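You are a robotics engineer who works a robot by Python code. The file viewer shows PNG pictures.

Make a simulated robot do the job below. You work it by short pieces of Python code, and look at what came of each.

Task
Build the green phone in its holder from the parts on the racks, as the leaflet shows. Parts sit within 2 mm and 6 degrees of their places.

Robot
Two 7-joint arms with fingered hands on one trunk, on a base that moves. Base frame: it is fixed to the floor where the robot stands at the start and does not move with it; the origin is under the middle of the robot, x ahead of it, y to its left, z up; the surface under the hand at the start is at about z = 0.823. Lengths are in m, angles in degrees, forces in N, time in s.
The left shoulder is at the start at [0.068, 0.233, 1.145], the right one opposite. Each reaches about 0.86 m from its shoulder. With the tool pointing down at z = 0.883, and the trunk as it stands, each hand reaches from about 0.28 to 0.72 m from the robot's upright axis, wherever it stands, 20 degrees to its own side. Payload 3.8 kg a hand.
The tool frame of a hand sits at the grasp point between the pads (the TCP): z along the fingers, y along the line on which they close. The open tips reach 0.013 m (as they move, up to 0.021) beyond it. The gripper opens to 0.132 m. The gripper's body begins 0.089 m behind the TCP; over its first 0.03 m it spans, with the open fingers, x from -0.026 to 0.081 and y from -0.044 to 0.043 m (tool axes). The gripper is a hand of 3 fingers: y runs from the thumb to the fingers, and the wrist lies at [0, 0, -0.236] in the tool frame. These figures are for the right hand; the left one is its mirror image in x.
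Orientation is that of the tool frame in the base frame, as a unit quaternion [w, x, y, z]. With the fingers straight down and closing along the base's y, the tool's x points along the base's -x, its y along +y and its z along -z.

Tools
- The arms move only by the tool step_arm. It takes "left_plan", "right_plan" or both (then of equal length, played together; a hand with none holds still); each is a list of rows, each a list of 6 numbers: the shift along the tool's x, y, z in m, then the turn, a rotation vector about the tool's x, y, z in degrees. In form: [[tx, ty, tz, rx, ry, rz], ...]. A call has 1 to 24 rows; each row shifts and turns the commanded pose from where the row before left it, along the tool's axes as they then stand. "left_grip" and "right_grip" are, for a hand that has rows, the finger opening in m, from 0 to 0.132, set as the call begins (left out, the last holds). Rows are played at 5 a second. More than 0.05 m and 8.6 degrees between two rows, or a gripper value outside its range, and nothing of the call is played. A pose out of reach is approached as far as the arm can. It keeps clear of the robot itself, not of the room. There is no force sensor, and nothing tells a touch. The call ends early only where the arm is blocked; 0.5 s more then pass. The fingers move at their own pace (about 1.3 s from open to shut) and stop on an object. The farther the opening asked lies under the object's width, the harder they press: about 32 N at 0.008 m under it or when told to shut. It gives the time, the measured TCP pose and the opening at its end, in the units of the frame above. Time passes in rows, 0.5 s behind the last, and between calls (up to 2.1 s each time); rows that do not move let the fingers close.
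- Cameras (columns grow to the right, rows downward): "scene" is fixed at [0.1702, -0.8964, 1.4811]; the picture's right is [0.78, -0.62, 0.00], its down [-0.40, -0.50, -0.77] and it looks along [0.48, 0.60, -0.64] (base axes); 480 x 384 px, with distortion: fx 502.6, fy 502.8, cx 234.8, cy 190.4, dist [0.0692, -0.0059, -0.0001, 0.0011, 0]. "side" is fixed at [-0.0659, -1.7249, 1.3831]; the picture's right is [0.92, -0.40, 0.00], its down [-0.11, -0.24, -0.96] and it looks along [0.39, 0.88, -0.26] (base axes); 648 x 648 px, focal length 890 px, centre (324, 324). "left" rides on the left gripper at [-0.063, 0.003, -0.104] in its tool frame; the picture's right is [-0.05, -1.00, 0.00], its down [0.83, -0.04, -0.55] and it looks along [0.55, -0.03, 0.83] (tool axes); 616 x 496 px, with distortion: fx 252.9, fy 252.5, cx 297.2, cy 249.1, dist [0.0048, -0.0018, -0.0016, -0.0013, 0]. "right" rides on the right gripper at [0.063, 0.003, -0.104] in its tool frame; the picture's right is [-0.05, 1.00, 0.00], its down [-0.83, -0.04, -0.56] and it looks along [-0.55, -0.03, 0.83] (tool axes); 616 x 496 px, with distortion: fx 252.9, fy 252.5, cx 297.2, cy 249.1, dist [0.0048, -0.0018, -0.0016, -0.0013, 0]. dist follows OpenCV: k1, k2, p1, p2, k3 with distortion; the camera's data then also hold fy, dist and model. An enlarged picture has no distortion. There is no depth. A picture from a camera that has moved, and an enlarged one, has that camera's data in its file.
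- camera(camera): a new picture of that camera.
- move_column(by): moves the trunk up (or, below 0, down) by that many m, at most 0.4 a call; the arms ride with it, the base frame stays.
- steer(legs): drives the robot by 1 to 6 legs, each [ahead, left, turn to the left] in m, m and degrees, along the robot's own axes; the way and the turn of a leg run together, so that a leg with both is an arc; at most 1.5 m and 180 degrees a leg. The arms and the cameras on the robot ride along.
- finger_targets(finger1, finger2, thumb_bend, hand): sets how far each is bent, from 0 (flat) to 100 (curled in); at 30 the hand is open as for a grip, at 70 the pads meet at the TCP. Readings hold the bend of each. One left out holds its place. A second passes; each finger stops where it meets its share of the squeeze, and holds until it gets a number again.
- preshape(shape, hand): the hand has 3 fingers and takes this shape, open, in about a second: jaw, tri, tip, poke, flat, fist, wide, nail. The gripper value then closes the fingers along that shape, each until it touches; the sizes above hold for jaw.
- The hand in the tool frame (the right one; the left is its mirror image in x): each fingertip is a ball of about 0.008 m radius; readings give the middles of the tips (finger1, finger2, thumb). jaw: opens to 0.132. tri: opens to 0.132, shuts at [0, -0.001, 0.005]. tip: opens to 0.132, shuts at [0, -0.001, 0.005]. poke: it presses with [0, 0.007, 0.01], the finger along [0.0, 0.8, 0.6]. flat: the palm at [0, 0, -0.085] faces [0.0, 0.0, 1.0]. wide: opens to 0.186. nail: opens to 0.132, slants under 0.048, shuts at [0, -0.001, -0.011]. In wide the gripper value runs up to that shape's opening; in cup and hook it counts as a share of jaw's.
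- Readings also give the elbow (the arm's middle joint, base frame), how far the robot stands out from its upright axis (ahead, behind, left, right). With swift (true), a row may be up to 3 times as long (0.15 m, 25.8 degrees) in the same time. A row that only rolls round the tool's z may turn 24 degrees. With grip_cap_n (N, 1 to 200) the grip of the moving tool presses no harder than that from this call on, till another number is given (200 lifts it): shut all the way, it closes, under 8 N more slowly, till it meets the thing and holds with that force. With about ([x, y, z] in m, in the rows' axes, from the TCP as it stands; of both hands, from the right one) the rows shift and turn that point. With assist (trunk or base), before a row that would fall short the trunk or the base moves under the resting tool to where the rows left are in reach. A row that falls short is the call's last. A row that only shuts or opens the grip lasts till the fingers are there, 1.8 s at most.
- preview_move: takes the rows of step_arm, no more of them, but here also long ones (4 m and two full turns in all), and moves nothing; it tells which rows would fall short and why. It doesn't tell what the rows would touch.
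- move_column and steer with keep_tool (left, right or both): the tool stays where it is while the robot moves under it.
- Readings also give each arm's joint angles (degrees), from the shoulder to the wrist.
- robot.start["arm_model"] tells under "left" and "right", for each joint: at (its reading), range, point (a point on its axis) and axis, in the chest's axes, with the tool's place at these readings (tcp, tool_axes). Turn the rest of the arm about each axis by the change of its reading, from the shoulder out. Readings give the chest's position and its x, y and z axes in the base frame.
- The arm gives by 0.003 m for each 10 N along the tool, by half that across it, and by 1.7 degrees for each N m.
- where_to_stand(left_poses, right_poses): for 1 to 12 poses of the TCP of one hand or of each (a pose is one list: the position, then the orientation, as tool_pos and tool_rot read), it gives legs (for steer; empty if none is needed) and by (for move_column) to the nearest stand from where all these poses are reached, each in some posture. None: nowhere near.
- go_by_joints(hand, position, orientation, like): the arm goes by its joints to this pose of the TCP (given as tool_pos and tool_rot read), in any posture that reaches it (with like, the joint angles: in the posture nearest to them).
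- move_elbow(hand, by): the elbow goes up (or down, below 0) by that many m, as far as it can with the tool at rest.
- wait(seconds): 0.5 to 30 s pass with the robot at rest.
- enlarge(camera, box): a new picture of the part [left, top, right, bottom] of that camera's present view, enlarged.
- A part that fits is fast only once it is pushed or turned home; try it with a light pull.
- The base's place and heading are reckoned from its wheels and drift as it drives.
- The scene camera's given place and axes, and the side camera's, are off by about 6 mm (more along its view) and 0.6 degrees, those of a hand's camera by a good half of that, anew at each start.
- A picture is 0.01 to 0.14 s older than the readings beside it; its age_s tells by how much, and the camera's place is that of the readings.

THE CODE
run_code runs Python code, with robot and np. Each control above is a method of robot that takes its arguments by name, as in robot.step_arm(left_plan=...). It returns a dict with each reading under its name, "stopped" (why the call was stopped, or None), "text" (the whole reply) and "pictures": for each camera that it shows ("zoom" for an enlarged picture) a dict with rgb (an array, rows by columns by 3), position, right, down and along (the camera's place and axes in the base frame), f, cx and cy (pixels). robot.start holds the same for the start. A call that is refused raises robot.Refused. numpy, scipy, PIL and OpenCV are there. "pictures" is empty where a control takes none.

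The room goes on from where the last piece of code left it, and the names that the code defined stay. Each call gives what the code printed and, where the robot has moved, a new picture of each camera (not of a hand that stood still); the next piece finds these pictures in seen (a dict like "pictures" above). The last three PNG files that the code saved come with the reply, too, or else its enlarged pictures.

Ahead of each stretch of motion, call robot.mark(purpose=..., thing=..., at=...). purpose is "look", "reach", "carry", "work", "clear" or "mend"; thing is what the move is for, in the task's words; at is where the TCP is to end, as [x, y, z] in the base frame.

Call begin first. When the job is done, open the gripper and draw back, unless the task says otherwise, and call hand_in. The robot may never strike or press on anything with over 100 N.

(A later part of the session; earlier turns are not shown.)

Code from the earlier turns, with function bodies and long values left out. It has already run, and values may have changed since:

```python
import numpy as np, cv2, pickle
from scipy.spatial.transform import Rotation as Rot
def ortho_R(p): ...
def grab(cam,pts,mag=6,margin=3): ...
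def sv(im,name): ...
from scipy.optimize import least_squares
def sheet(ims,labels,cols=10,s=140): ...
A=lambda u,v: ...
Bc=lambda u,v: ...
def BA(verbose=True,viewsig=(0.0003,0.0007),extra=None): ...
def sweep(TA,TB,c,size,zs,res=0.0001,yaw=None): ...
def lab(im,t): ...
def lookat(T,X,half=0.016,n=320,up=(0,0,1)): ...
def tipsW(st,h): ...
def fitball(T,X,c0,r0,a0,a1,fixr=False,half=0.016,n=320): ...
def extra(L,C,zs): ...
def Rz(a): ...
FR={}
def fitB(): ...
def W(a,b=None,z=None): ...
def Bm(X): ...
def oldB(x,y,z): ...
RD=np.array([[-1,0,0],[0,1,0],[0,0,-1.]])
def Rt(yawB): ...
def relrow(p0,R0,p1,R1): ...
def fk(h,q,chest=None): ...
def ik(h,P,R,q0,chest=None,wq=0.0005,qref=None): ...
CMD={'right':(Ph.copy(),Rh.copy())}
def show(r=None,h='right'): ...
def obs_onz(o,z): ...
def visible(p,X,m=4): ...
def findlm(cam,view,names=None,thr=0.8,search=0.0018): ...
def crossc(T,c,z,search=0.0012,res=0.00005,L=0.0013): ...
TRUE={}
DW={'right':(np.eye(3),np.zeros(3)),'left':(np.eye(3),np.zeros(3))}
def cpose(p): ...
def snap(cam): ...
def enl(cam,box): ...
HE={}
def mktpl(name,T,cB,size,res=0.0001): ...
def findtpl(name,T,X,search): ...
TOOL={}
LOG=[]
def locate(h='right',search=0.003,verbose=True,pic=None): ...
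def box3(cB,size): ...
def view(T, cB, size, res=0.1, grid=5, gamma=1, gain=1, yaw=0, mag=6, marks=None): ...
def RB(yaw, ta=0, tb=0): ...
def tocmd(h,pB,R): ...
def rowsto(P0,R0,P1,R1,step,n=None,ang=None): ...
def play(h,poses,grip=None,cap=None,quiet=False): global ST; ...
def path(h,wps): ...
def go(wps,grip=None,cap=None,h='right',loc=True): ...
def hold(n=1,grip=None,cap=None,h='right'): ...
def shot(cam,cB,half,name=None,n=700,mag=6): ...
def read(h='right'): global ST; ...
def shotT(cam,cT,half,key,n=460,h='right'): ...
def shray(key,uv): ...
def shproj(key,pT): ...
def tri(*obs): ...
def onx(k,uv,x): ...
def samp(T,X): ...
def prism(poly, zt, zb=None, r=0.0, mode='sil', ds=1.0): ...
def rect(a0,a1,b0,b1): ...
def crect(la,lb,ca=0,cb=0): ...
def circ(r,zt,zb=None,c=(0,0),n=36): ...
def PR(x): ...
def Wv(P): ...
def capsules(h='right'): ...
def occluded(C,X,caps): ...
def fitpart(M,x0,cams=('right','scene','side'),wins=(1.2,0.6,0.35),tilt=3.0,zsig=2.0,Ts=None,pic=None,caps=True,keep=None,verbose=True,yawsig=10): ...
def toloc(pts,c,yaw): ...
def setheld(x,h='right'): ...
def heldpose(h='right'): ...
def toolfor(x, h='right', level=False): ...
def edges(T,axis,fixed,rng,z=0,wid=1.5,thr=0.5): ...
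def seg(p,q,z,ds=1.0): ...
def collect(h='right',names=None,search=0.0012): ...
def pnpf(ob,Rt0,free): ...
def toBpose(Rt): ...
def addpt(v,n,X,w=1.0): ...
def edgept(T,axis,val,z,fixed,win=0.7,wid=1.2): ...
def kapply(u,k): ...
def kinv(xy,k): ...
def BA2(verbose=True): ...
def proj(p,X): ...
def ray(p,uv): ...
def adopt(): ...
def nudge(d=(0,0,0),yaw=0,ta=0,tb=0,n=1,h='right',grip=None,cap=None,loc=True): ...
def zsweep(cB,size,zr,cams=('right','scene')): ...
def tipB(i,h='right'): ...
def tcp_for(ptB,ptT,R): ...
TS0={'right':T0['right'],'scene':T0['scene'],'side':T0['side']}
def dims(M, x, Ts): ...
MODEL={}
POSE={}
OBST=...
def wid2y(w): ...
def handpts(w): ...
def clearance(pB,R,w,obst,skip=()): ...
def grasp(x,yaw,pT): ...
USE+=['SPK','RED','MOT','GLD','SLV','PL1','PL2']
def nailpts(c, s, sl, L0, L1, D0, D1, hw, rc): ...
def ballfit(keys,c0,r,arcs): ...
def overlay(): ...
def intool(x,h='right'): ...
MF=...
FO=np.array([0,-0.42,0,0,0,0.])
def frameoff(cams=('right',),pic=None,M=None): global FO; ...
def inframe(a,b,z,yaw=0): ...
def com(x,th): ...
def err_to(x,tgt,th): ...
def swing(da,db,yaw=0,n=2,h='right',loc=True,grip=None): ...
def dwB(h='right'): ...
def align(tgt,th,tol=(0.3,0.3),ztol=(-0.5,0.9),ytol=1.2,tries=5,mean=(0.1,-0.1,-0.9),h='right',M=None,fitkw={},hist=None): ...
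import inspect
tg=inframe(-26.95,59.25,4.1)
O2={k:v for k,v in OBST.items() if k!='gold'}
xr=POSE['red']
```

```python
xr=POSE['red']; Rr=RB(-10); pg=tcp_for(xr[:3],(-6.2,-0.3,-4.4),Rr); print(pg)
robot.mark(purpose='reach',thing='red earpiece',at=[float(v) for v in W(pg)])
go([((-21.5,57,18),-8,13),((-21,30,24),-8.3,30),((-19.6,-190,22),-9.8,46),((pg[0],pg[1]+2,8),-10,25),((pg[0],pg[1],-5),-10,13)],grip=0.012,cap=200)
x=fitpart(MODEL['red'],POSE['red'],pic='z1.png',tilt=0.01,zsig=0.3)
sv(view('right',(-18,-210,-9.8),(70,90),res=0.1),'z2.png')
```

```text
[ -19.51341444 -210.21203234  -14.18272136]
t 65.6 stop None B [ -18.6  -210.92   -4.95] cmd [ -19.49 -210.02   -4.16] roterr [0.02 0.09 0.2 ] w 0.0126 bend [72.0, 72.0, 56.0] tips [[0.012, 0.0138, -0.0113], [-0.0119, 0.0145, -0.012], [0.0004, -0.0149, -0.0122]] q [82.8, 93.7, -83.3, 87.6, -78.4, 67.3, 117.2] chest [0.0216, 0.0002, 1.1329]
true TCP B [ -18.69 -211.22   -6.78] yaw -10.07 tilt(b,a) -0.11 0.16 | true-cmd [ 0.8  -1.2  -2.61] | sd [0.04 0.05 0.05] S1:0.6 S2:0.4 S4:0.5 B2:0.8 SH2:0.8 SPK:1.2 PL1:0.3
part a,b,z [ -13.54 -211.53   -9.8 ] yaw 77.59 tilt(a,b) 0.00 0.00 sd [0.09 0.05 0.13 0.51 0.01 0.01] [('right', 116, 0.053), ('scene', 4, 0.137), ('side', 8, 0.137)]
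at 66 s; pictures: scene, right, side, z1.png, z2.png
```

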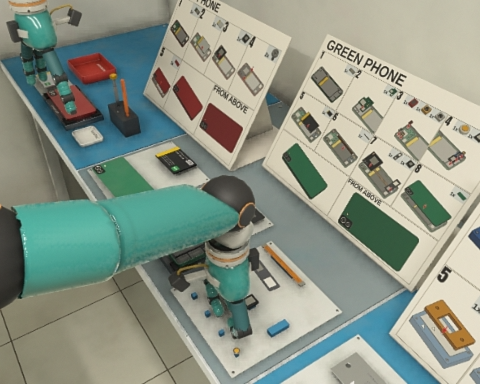

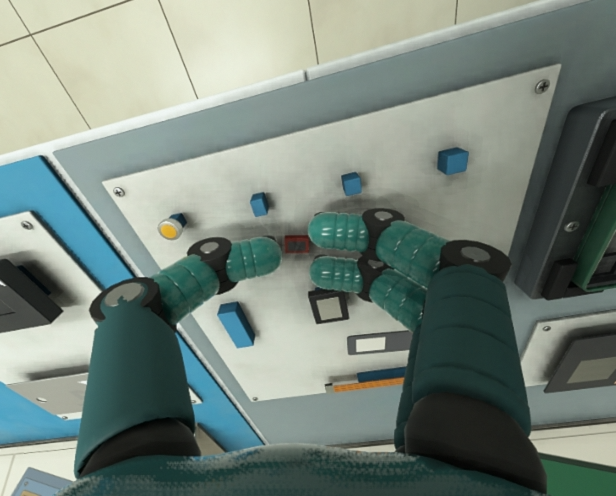

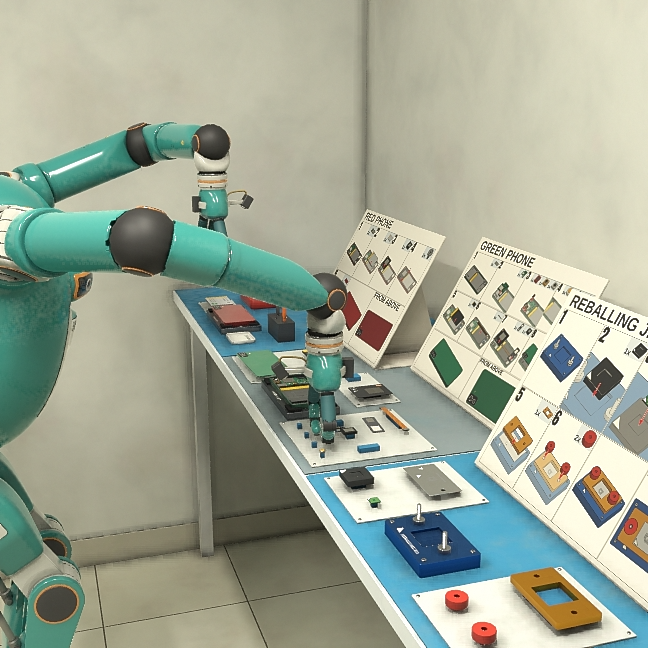

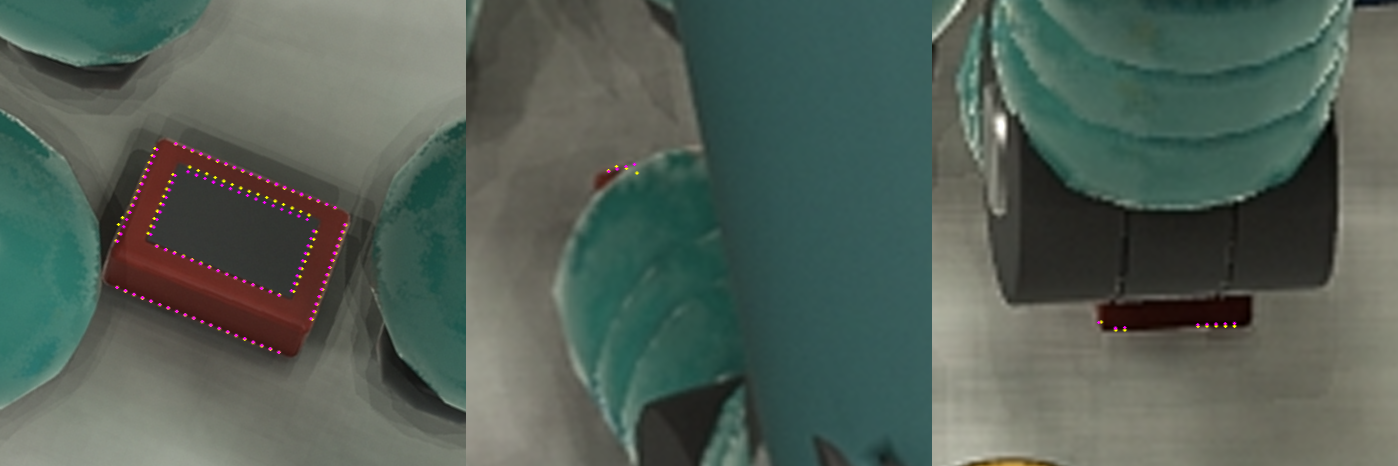

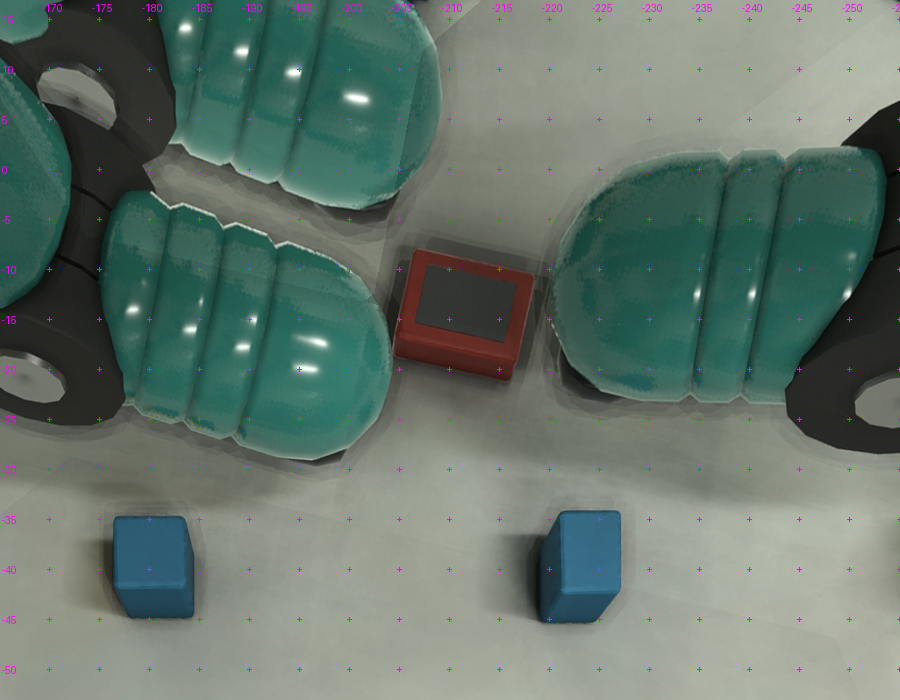

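```python
POSE['red']=x; xr=x
for l in LOG[-30:]:
    if Bm(l[3])[1]<-150: print(np.round(Bm(l[3]),1),np.round((l[3]-l[1])@Rz(FR['yaw'])*1000,2))
pg=tcp_for(xr[:3],(-6.2,-0.3,-4.4),Rr)
go([(pg+[0,0,3],-10,5),(pg+[0,0,0.1],-10,3)])
print(intool(xr))
```

```text
[ 102.6 -241.7   -3.7] [ 0.97  0.43 -0.62]
[ 101.9 -242.9   -2.9] [ 0.33 -0.81  0.19]
[ 102.4 -242.   -15.1] [-0.29 -0.39 -0.44]
[ 102.5 -242.   -15. ] [-0.21 -0.38 -0.35]
[ 102.5 -242.3    9.8] [-0.18 -0.61 -0.5 ]
[ -33.6 -181.1   -3.4] [ 0.71 -0.24 -0.98]
[ -34.9 -181.6   -6.1] [-0.21 -0.89 -1.34]
[ -34.5 -181.4   -6.1] [ 0.18 -0.75 -1.35]
[ -35.6 -180.9   19.7] [-0.98 -0.22 -0.52]
[ -18.7 -211.2   -6.8] [ 0.8  -1.2  -2.61]
t 66.5 stop None B [ -19.66 -210.43  -11.85] cmd [ -20.39 -208.96  -11.48] roterr [0.1  0.21 0.16] w 0.0126 bend [72.0, 72.0, 56.0] tips [[0.012, 0.0138, -0.0113], [-0.0119, 0.0145, -0.012], [0.0004, -0.0149, -0.0122]] q [82.3, 93.3, -83.6, 87.8, -79.1, 66.8, 117.9] chest [0.0216, 0.0001, 1.1329]
true TCP B [ -20.1  -210.75  -13.3 ] yaw -10.06 tilt(b,a) 0.11 -0.26 | true-cmd [ 0.3  -1.79 -1.81] | sd [0.04 0.05 0.05] S1:0.9 S2:0.3 S4:0.5 B2:0.7 SH2:1.4 SPK:1.4 PL1:0.7
[-6.59  0.36 -3.51]
at 66 s; pictures: scene, right, side, 1513_zoom.png, 1514_zoom.png, 1515_zoom.png
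```

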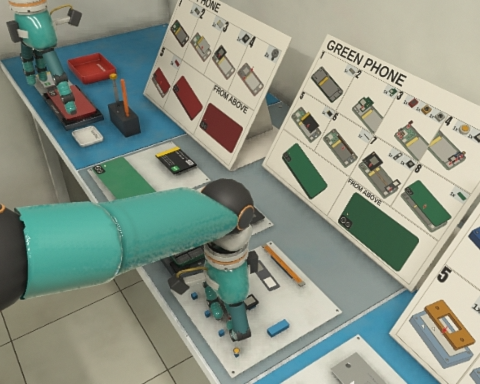

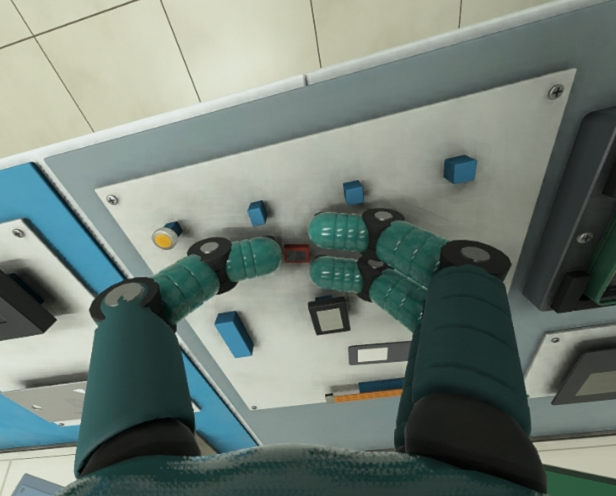

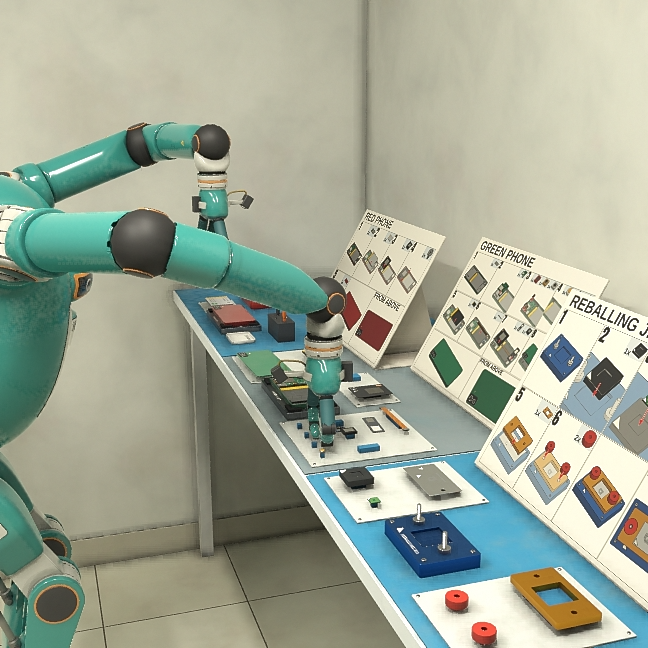

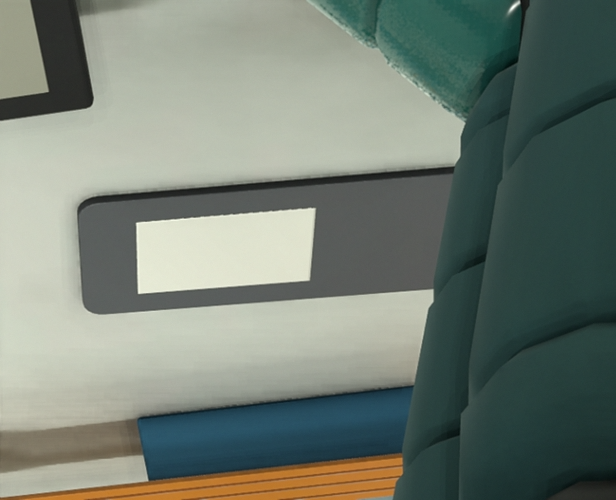

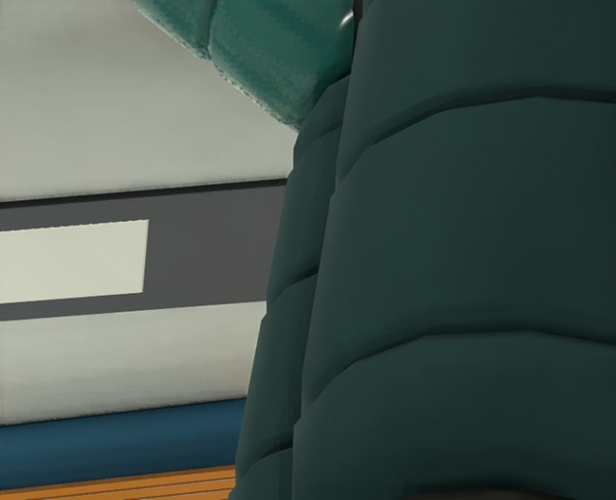

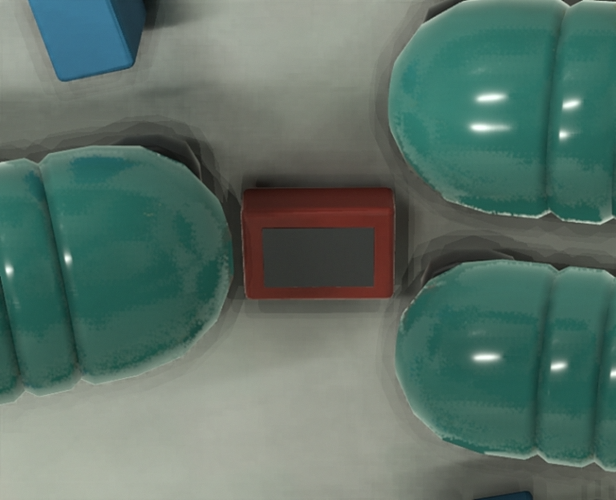

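```python
nudge((0.4,0.4,-1.25))
it=intool(xr); print(it)
if -5.4<it[2]<-4.1 and abs(it[0]+6.2)<0.9 and abs(it[1]+0.3)<1.2:
    USE.remove('RED')
    hold(1,grip=0.0,cap=4)
    locate(search=0.002)
    x=fitpart(MODEL['red'],xr,pic='z1.png',tilt=3,zsig=0.3,cams=('right',)); print(intool(x))
```

```text
t 67.0 stop None B [ -19.69 -209.12  -14.25] cmd [ -19.99 -208.56  -12.73] roterr [0.1  0.21 0.16] w 0.0126 bend [72.0, 72.0, 56.0] tips [[0.012, 0.0138, -0.0113], [-0.0119, 0.0145, -0.012], [0.0004, -0.0149, -0.0122]] q [82.2, 93.1, -83.6, 87.7, -79.1, 66.7, 117.9] chest [0.0217, 0.0001, 1.1329]
true TCP B [ -19.67 -210.07  -14.38] yaw -10.06 tilt(b,a) 0.10 -0.23 | true-cmd [ 0.32 -1.52 -1.65] | sd [0.04 0.04 0.05] S1:0.8 S2:0.3 S4:0.5 B2:0.8 SH2:1.3 SPK:1.5 PL1:0.6
[-6.29 -0.39 -4.59]
t 67.9 stop None B [ -19.67 -209.32  -14.15] cmd [ -19.99 -208.56  -12.73] roterr [0.08 0.09 0.27] w 0.0039 bend [76.0, 73.0, 58.0] tips [[0.012, 0.0045, -0.0111], [-0.0127, 0.0103, -0.0111], [0.0002, -0.0136, -0.0117]] q [82.3, 93.2, -83.6, 87.7, -79.1, 66.7, 117.9] chest [0.0217, 0.0001, 1.1329]
true TCP B [ -19.66 -210.22  -14.29] yaw -10.07 tilt(b,a) 0.09 -0.23 | true-cmd [ 0.33 -1.66 -1.56] | sd [0.04 0.04 0.05] S1:0.9 S2:0.2 S4:0.5 B2:0.7 B3:0.8 SH2:1.4 SPK:1.4 PL1:0.5
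part a,b,z [ -13.42 -211.4    -9.83] yaw 75.02 tilt(a,b) -0.67 1.61 sd [0.15 0.05 0.21 1.12 1.61 0.93] [('right', 83, 0.048)]
[-6.35 -0.09 -4.47]
at 68 s; pictures: scene, right, side, z1.png
```

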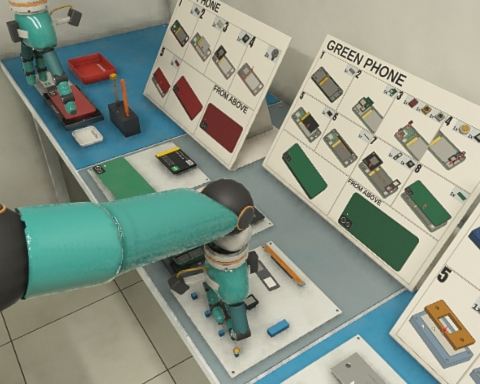

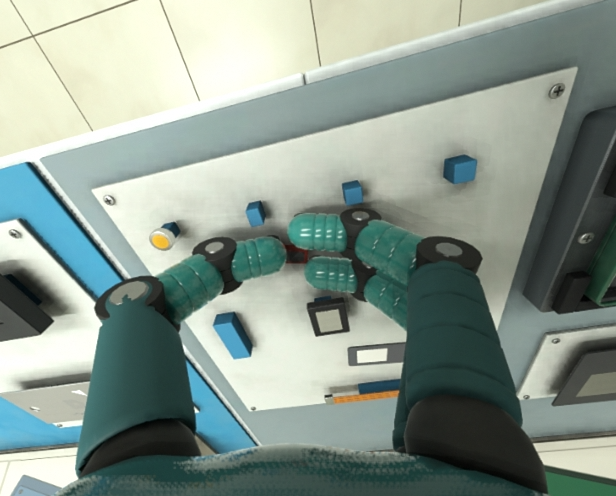

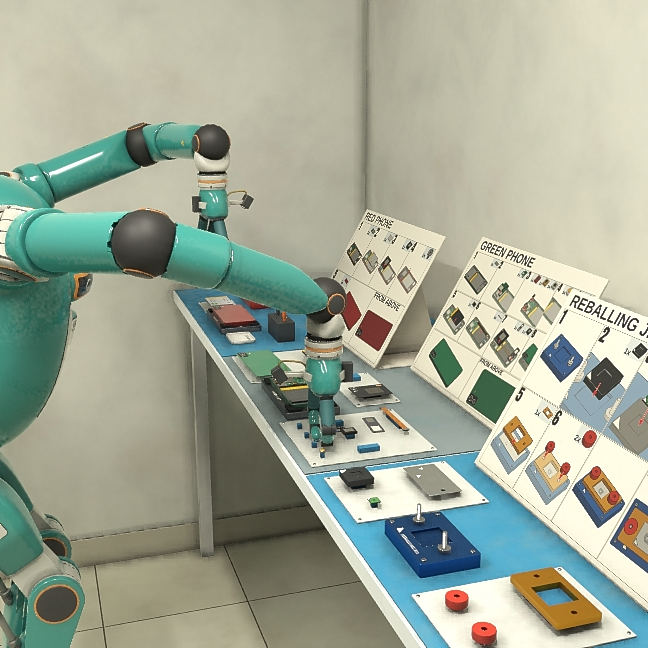

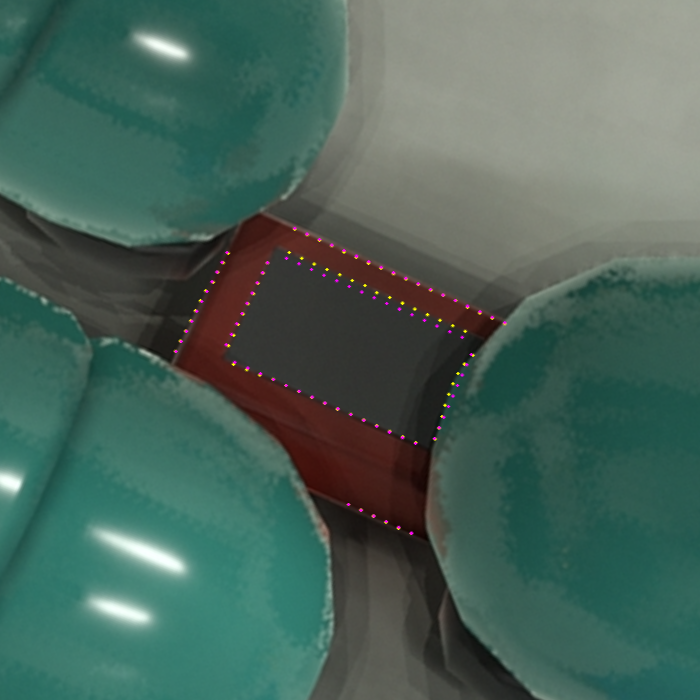

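```python
Mr=MODEL['red']; print(np.unique(np.round(Mr[:,2:4],2),axis=0))
inner=(np.abs(Mr[:,0])<5)&(np.abs(Mr[:,1])<3.6); print(inner.sum(),np.abs(Mr[inner,:2]).max(0))
Mr=Mr.copy(); Mr[inner,2]=0.4; Mr[inner,3]=0.0; MODEL['red']=Mr
x=fitpart(MODEL['red'],x,tilt=3,zsig=0.3,cams=('right',)); setheld(x)
robot.mark(purpose='carry',thing='red earpiece',at=[float(v) for v in W(19.8,69,5)])
P,R=CMD['right']; play('right',[(P+[0,0,d/1000],R) for d in (3,9,17,27)])
locate()
x=fitpart(MODEL['red'],heldpose(),pic='z1.png',tilt=5,zsig=0.5); print(intool(x))
```

```text
[[ 0.   -3.4 ]
 [ 0.02  0.02]]
48 [4.45 2.85]
part a,b,z [ -13.41 -211.41   -9.83] yaw 74.37 tilt(a,b) -1.41 2.09 sd [0.14 0.05 0.2  1.09 1.54 0.83] [('right', 83, 0.037)]
in hand [-6.35 -0.1  -4.47]
t 69.1 stop None B [ -21.1  -208.16   14.35] cmd [ -19.99 -208.56   14.27] roterr [0.08 0.09 0.27] w 0.0017 bend [77.0, 73.0, 88.0] tips [[0.0116, 0.0028, -0.0117], [-0.0125, 0.0123, -0.0106], [0.0004, -0.0127, -0.0121]] q [84.3, 95.1, -82.0, 89.0, -78.6, 70.2, 118.1] chest [0.0215, 0.0002, 1.133]
true TCP B [ -20.25 -209.02   13.65] yaw -10.09 tilt(b,a) 0.04 -0.25 | true-cmd [-0.26 -0.46 -0.62] | sd [0.05 0.07 0.06] S1:0.3 S2:0.3 S4:0.1 B2:0.7 SH2:1.2 PL1:0.8
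part a,b,z [ -13.7  -209.45   18.16] yaw 73.52 tilt(a,b) -0.73 1.31 sd [0.22 0.06 0.31 1.26 1.76 0.88] [('right', 77, 0.029), ('scene', 1, 0.135), ('side', 0, None)]
[-6.53  0.7  -4.51]
at 69 s; pictures: scene, right, side, z1.png
```

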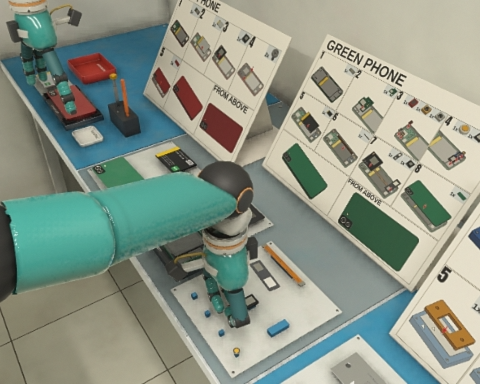

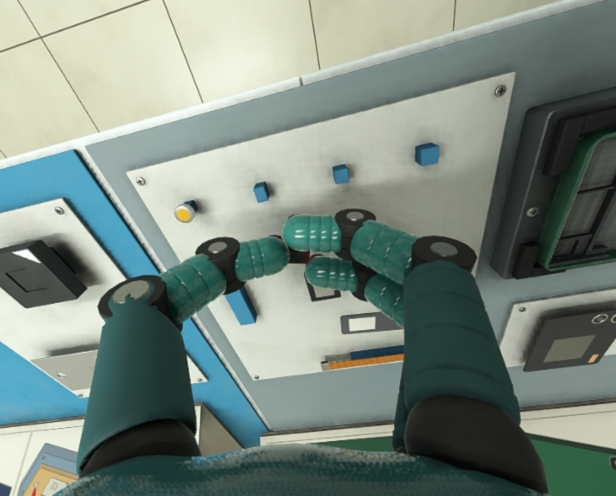

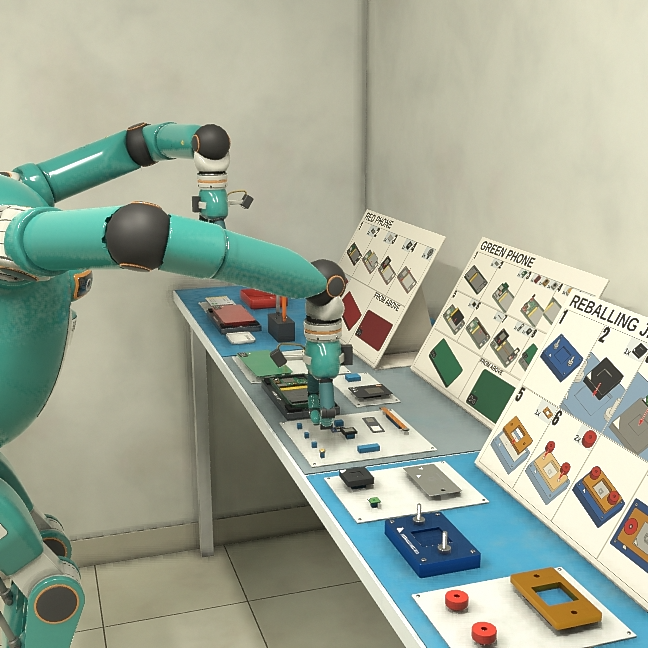

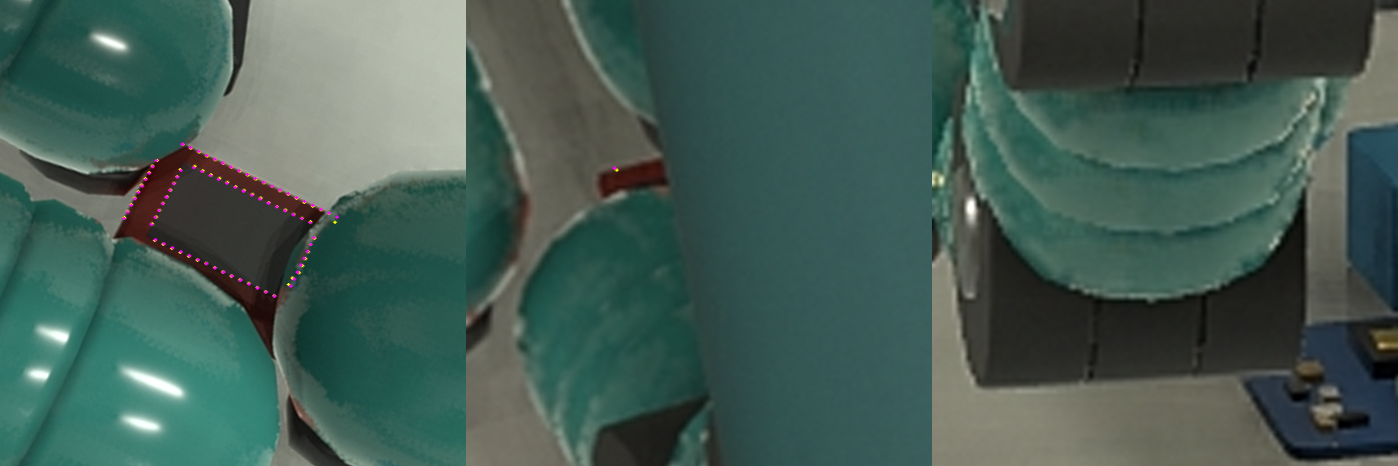

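```python
setheld(x)
tg=inframe(26.0,75.05,9.3,180)
pB,R1=toolfor(np.r_[tg,0,0]); Rb=Rz(FR['yaw']).T@R1@RD.T; yw=np.degrees(np.arctan2(Rb[1,0],Rb[0,0])); print(pB,yw)
DW['right']=(DW['right'][0],Rz(FR['yaw'])@np.array([0,-0.2,-1.0])/1000)
p0=Bm(TOOL['right'][0]); y0=-10
wps=[]
N=13
for k in range(1,N+1):
    s=k/N; u=0.5-0.5*np.cos(np.pi*s)
    p=p0+(pB-p0)*u; p[2]=p0[2]+(19-p0[2])*s+14*np.sin(np.pi*s)
    wps.append((p,y0+(yw-y0)*s,49))
wps.append((np.r_[pB[:2],11],yw,5))
go(wps)
x=fitpart(MODEL['red'],heldpose(),pic='z1.png',tilt=5,zsig=0.5); print(intool(x))
frameoff(pic='z2.png')
sv(view('right',(22,70,2.1),(40,44),res=0.05,gamma=0.7),'z3.png')
```

```text
in hand [-6.53  0.7  -4.51]
[27.27576814 68.9470202   4.78569589] 96.38619314830396
t 72.4 stop None B [25.02 69.96 11.55] cmd [27.28 69.15 12.  ] roterr [ 0.1  -0.18 -0.  ] w 0.0017 bend [77.0, 73.0, 88.0] tips [[0.0116, 0.0028, -0.0117], [-0.0125, 0.0123, -0.0106], [0.0004, -0.0127, -0.0121]] q [94.7, 63.8, -78.6, 91.3, -88.6, 78.9, 47.7] chest [0.0218, 0.0001, 1.1327]
true TCP B [26.81 69.91 10.65] yaw 96.60 tilt(b,a) -0.12 0.29 | true-cmd [-0.47  0.77 -1.35] | sd [0.21 0.14 0.38] B4:1.0 P1:0.7 C1:0.5
part a,b,z [25.18 77.29 13.78] yaw -181.35 tilt(a,b) 2.02 -3.39 sd [0.07 0.23 0.3  2.43 1.08 3.44] [('right', 78, 0.055), ('scene', 12, 0.419), ('side', 17, 0.188)]
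[-7.53  0.76 -3.1 ]
part a,b,z [ 0.02  0.47 -0.  ] yaw 0.16 tilt(a,b) -0.00 -0.00 sd [0.05 0.02 0.01 0.05 0.   0.  ] [('right', 211, 0.031)]
at 72 s; pictures: scene, right, side, z1.png, z2.png, z3.png
```

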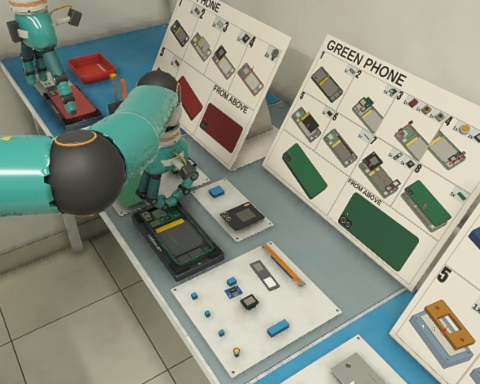

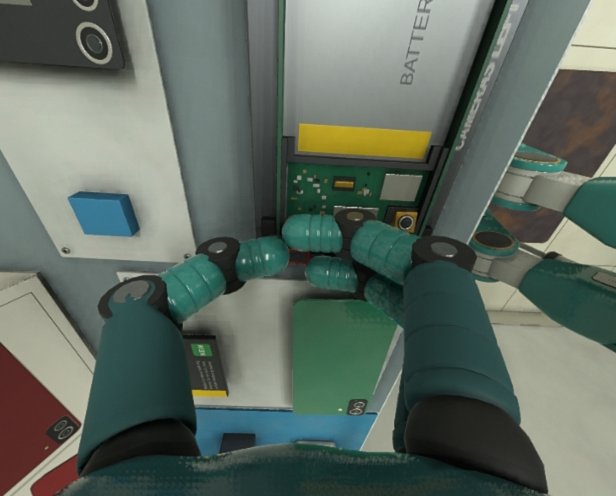

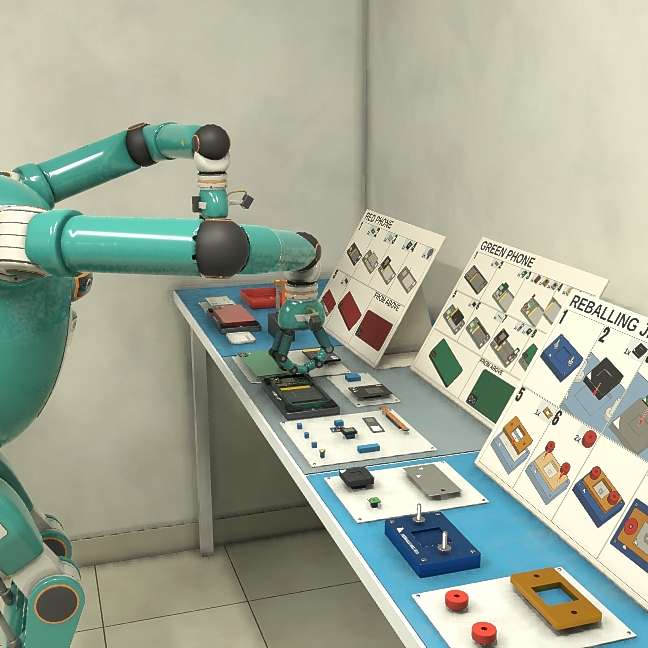

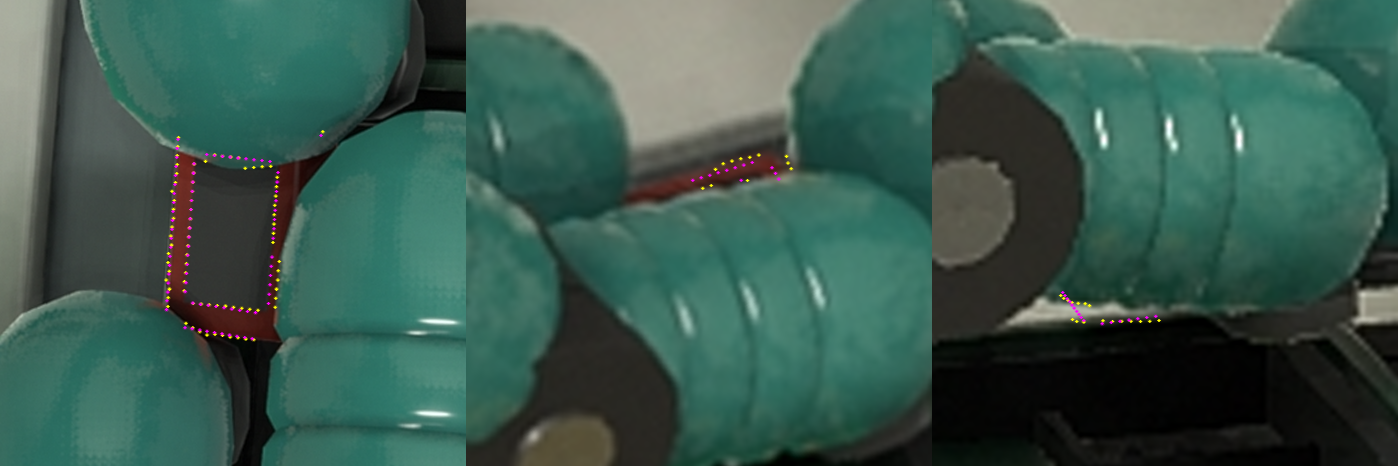

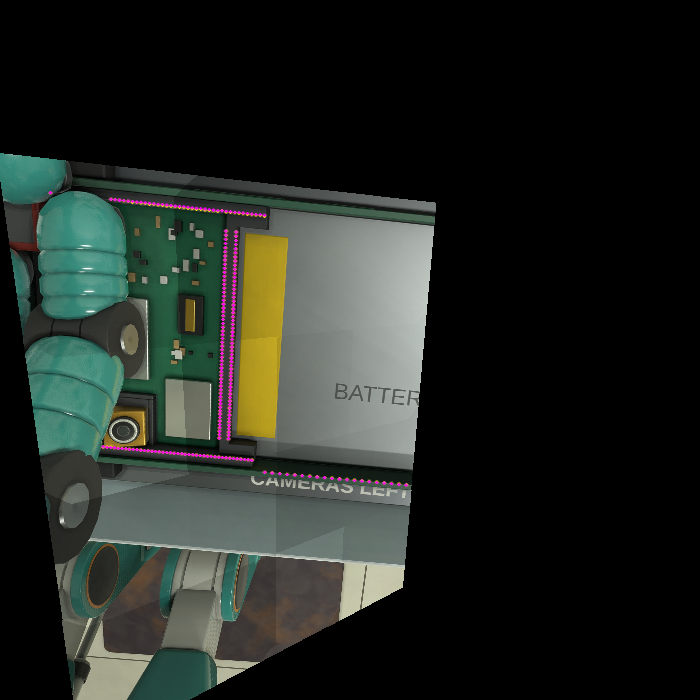

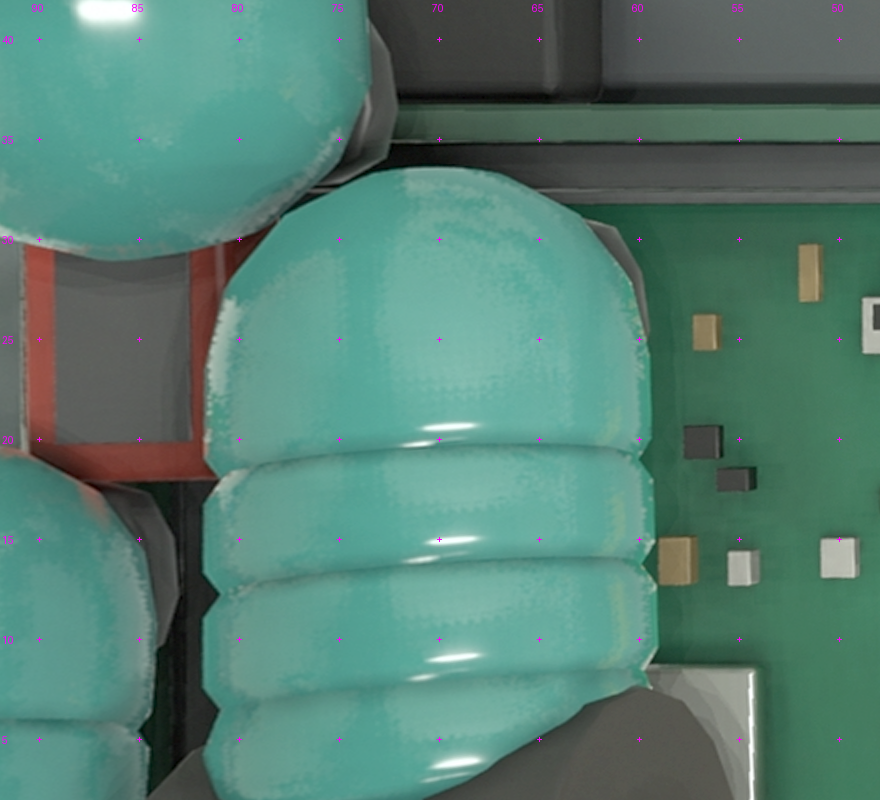

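```python
xf=fitpart(MF,np.r_[FO[:2],0,FO[3],0,0],cams=('right',),tilt=0.3,zsig=1.5,wins=(0.5,0.3,0.2))
hp=heldpose(); print(np.round(hp,2))
x1=fitpart(MODEL['red'],hp,tilt=5,zsig=3,cams=('right',),wins=(0.5,0.3)); print(intool(x1))
x1=fitpart(MODEL['red'],hp,tilt=5,zsig=0.1,cams=('right',),wins=(0.5,0.3),pic='z1.png'); print(intool(x1))
def overlay(cam,x,M,half=12,n=700,cB=None):
    cB=x[:3] if cB is None else np.array(cB)
    X=W(cB); T=grab(cam,X+np.array([[a,b,c] for a in(-1,1) for b in(-1,1) for c in(-1,1)])*half/1000)
    im,(X0,rv,dn,hf,nn)=lookat(T,X,half/1000,n,(0,0,1) if cam in('scene','side') else (1,0,0)); im=im.copy(); t=cpose(T[0])[1]; ax=np.cross(rv,dn)
    for zc,colr in((2,(255,0,255)),(3,(0,255,255))):
        pts=np.c_[M[:,:2],M[:,zc]]@PR(x).T+x[:3]
        d=Wv(pts)-t; Q=t+d*(((X0-t)@ax)/(d@ax))[:,None]-X0; uv=np.c_[Q@rv,Q@dn]/(2*hf/nn)+nn/2
        for u,v in uv: cv2.circle(im,(int(u*4-2),int(v*4-2)),4,colr,-1,cv2.LINE_AA,2)
    return im
sv(np.hstack([overlay('scene',x1,MODEL['red'],14),overlay('side',x1,MODEL['red'],20)]),'z2.png')
```

```text
part a,b,z [-0.18  0.59 -0.55] yaw 0.12 tilt(a,b) 0.14 0.13 sd [0.07 0.05 0.15 0.13 0.24 0.5 ] [('right', 211, 0.013)]
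[  25.35   76.3    15.19 -179.8    -0.78   -0.94]
part a,b,z [25.25 76.71 14.62] yaw -179.87 tilt(a,b) 0.50 -1.13 sd [0.06 0.62 0.87 1.46 1.03 2.07] [('right', 77, 0.027)]
[-6.94  0.75 -3.93]
part a,b,z [25.29 76.3  15.19] yaw -180.01 tilt(a,b) 0.15 -1.23 sd [0.05 0.06 0.07 1.43 0.76 2.02] [('right', 77, 0.025)]
[-6.53  0.76 -4.51]
at 72 s; pictures: z1.png, z2.png
```

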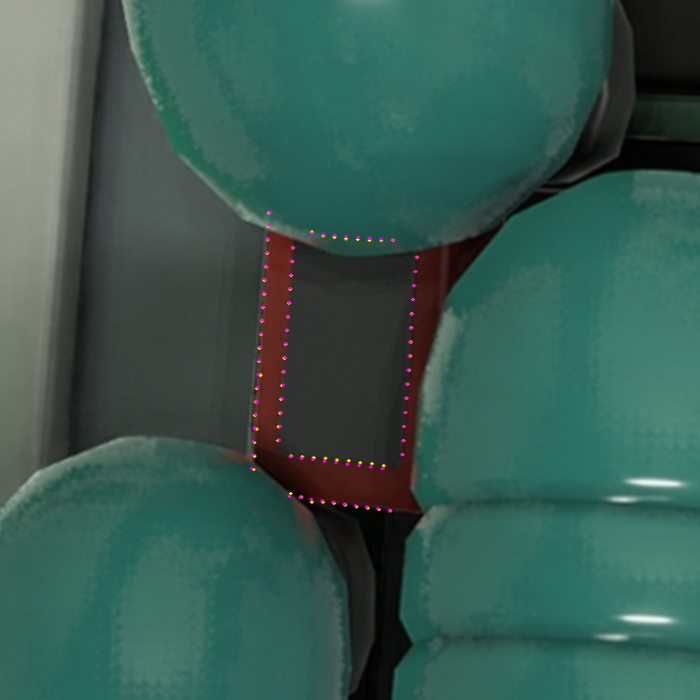

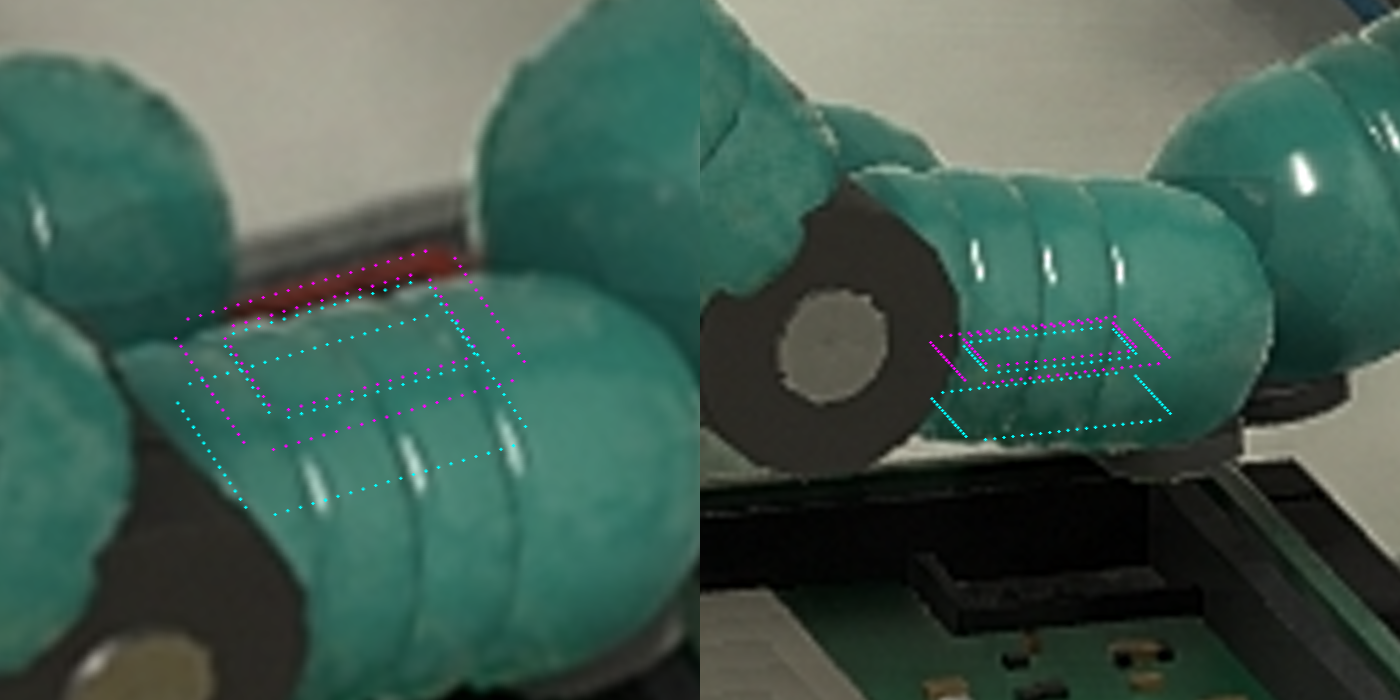

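```python
import linecache
def redefine(src,name):
    fn='<redef_%s_%d>'%(name,len(linecache.cache)); linecache.cache[fn]=(len(src),None,src.splitlines(True),fn); exec(compile(src,fn,'exec'),globals())
s=inspect.getsource(locate); s=s.replace("    TRUE[h]=(c[0],c[1]); TOOL[h]=(c[3],c[2])","    globals()['LASTOB']=ob\n    TRUE[h]=(c[0],c[1]); TOOL[h]=(c[3],c[2])"); redefine(s,'locate')
s=inspect.getsource(fitpart); s=s.replace("    sd=np.sqrt(np.diag(np.linalg.inv(s_","    globals()['LASTD']=D; globals()['LASTTS']=Ts\n    sd=np.sqrt(np.diag(np.linalg.inv(s_"); redefine(s,'fitpart')
FOREF=np.array([-0.15,0.31,0,0.0,0,0])
def locf(h='right',search=0.002,M=None,sig=0.2,verbose=True):
    global FO
    locate(h,search=search,verbose=False); ob=LASTOB
    fitpart(MF if M is None else M,np.r_[FO[:2],0,FO[3],0,0],cams=(h,),tilt=0.2,zsig=1.0,wins=(0.7,0.35,0.2),verbose=False)
    _,L,Y,m,sg=LASTD[0]; Rc0,t0=TRUE[h]; Rb=Rz(FR['yaw'])
    u=Wv(Y)-t0; u/=np.linalg.norm(u,axis=1,keepdims=True); mw=m@Rb.T; mw=mw-(mw*u).sum(1,keepdims=True)*u; mc=(mw/np.linalg.norm(mw,axis=1,keepdims=True))@Rc0
    Pc,Rc=CMD[h]; Pt,Rt=TOOL[h]
    Xs=np.array([o[1] for o in ob]).reshape(-1,3); D=np.array([o[2] for o in ob]).reshape(-1,3)
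    def cam(x):
        Rr=Rot.from_rotvec(x[3:6]).as_matrix()@Rt; Pp=Pt+x[:3]; return Rr@HE[h][0],Pp+Rr@HE[h][1],Rr,Pp
    def f(x):
        R,t,Rr,_=cam(x); Yl=(Xs-t)@R; Ll=np.linalg.norm(Yl,axis=1,keepdims=True); r1=((Yl-Ll*D)/(0.00003+0.0002*Ll)).ravel()
        Xe=Wv(L@Rz(x[8]).T+[x[6],x[7],0]); r2=(((Xe-t)@R)*mc).sum(1)*1000/0.12
        return np.r_[r1,r2,Rot.from_matrix(Rr@Rc.T).as_rotvec()/0.004,x[:3]/0.003,(x[6:8]-FOREF[:2])/sig,(x[8]-FOREF[3])/0.15]
    s=least_squares(f,np.r_[np.zeros(6),FO[0],FO[1],FO[3]],x_scale=np.r_[[0.001]*6,1,1,1],loss='soft_l1',f_scale=2)
    sd=np.sqrt(np.diag(np.linalg.inv(s.jac.T@s.jac))); c=cam(s.x)
    TRUE[h]=(c[0],c[1]); TOOL[h]=(c[3],c[2]); DW[h]=(c[2]@Rc.T,c[3]-Pc); FO=np.array([s.x[6],s.x[7],0,s.x[8],0,0])
    e=Rot.from_matrix(Rb.T@c[2]@RD.T).as_euler('zyx',degrees=True); r=f(s.x); n=len(ob)*3
    if verbose: print('locf TCP B',np.round(Bm(c[3]),2),'yaw %.2f tilt(b,a) %.2f %.2f'%tuple(e),'| true-cmd',np.round(dwB(h),2),'| sd',np.round(sd[:3]*1000,2),'FO',np.round(FO[[0,1,3]],2),' '.join('%s:%.1f'%(o[0],v) for o,v in zip(ob,np.linalg.norm(r[:n].reshape(-1,3),axis=1))),'edges',len(L),round(float(np.median(np.abs(r[n:n+len(L)]))*0.12),3))
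    return Bm(c[3])
locf()
x1=fitpart(MODEL['red'],heldpose(),tilt=5,zsig=0.1,cams=('right',),wins=(0.5,0.3)); print(intool(x1))
sv(np.hstack([overlay('scene',x1,MODEL['red'],14),overlay('side',inframe(26.0,75.05,2.1).tolist()+[0,0] and np.r_[inframe(26.0,75.05,2.1),0,0],prism(crect(13.2,9.9),0,-2.1),14)]),'z2.png')
```

```text
locf TCP B [26.63 69.95 10.93] yaw 96.57 tilt(b,a) -0.08 0.18 | true-cmd [-0.64  0.81 -1.07] | sd [0.08 0.06 0.05] FO [-0.39  0.6   0.08] B4:1.4 P1:1.6 C1:0.4 C2:0.8 edges 211 0.021
part a,b,z [25.12 76.35 15.46] yaw -180.17 tilt(a,b) 0.02 -1.38 sd [0.05 0.06 0.07 1.46 0.76 2.07] [('right', 77, 0.026)]
[-6.54  0.77 -4.51]
at 72 s; pictures: z2.png
```

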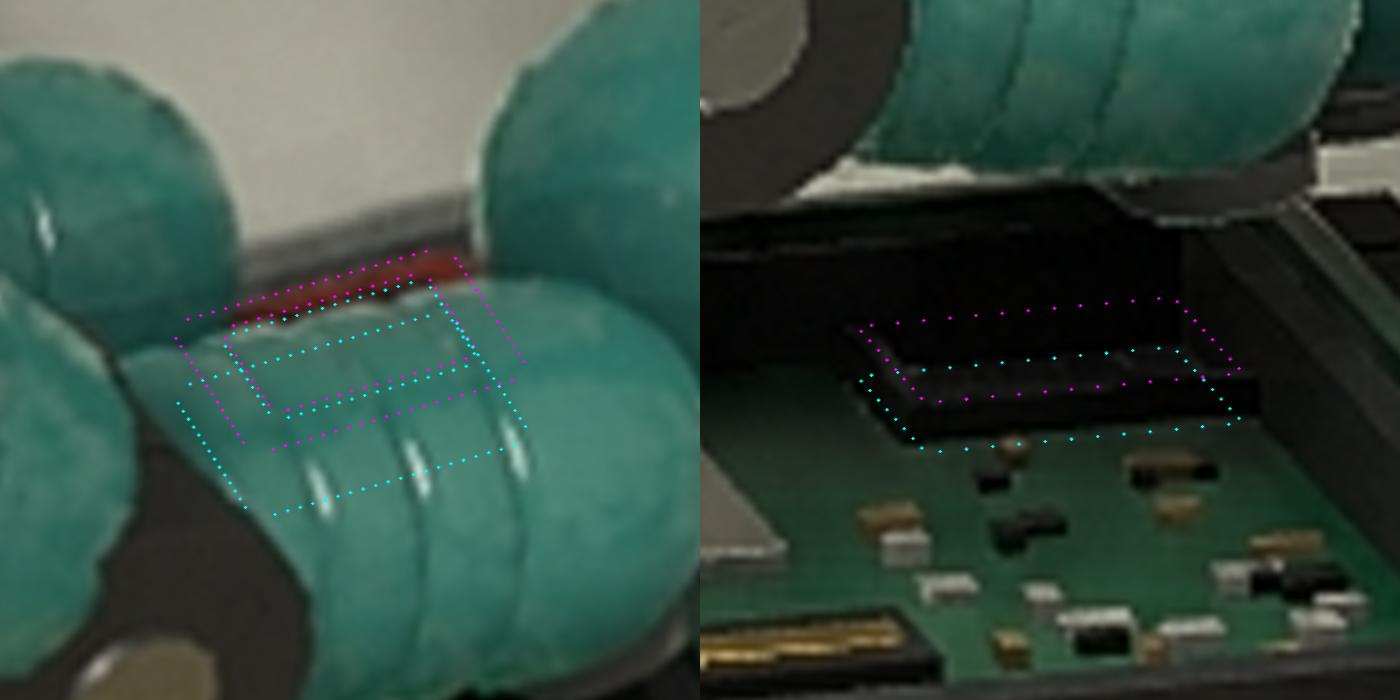

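```python
s=inspect.getsource(align)
s=s.replace("hist=None):","hist=None,loc=None,frame=False):").replace("locate(h,search=0.002,verbose=False)","(loc or locate)(h,search=0.002,verbose=False)").replace("e,ey=err_to(hp,tgt,th);","e,ey=err_to(hp,inframe(*tgt) if frame else tgt,th); ey=round((ey+180)%360-180,2);")
redefine(s,'align')
FOREF=np.array([-0.25,0.42,0,0.05,0,0])
setheld(x1)
ok=align((26.0,75.05,9.7,180),3.4,tol=(0.22,0.22),ztol=(-0.8,0.4),tries=4,mean=(-0.4,0.5,-1.1),loc=locf,frame=True,M=MODEL['red'],fitkw=dict(tilt=3,zsig=0.1,cams=('right',),wins=(0.5,0.3)))
print(ok); locf()
sv(np.hstack([overlay('scene',heldpose(),MODEL['red'],14),overlay('side',heldpose(),MODEL['red'],20)]),'z2.png')
```

```text
in hand [-6.54  0.77 -4.51]
  part [25.12, 76.35, 15.46, 179.83, 0.02, -1.38] err [ 0.35 -0.67 -5.76] 0.25
  step [ 0.23 -0.52 -5.75] true-cmd [-0.24  0.9  -0.44]
  part [25.76, 75.93, 10.34, 179.67, -0.05, -1.47] err [-0.24 -0.15 -0.64] 0.32
  step [-0.05  0.02 -0.21] true-cmd [-0.14  0.91 -0.57]
  part [25.81, 75.96, 9.99, 179.66, -0.06, -1.47] err [-0.27 -0.12 -0.29] 0.33
  step [-0.05  0.01 -0.07] true-cmd [-0.16  0.98 -0.38]
  shifted in hand [ 0.59  0.13  0.   -1.38  0.95  3.22]
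in hand [-6.6   0.16 -4.51]
  part [26.33, 76.17, 10.12, 178.29, 0.91, 1.76] err [-0.69 -0.35 -0.42] 1.71
  step [-0.34 -0.16 -0.09] true-cmd [ 0.61  0.65 -1.05]
  part [26.55, 75.63, 9.38, -179.91, 1.03, 1.79] err [-1.04 -0.45  0.32] 0.2
False
locf TCP B [27.12 69.53  3.73] yaw 98.06 tilt(b,a) -0.89 -0.64 | true-cmd [ 0.06  1.03 -2.16] | sd [0.11 0.1  0.06] FO [-0.68  0.24  0.32] B4:0.5 P1:0.6 edges 199 0.043
at 76 s; pictures: scene, right, side, z2.png
```

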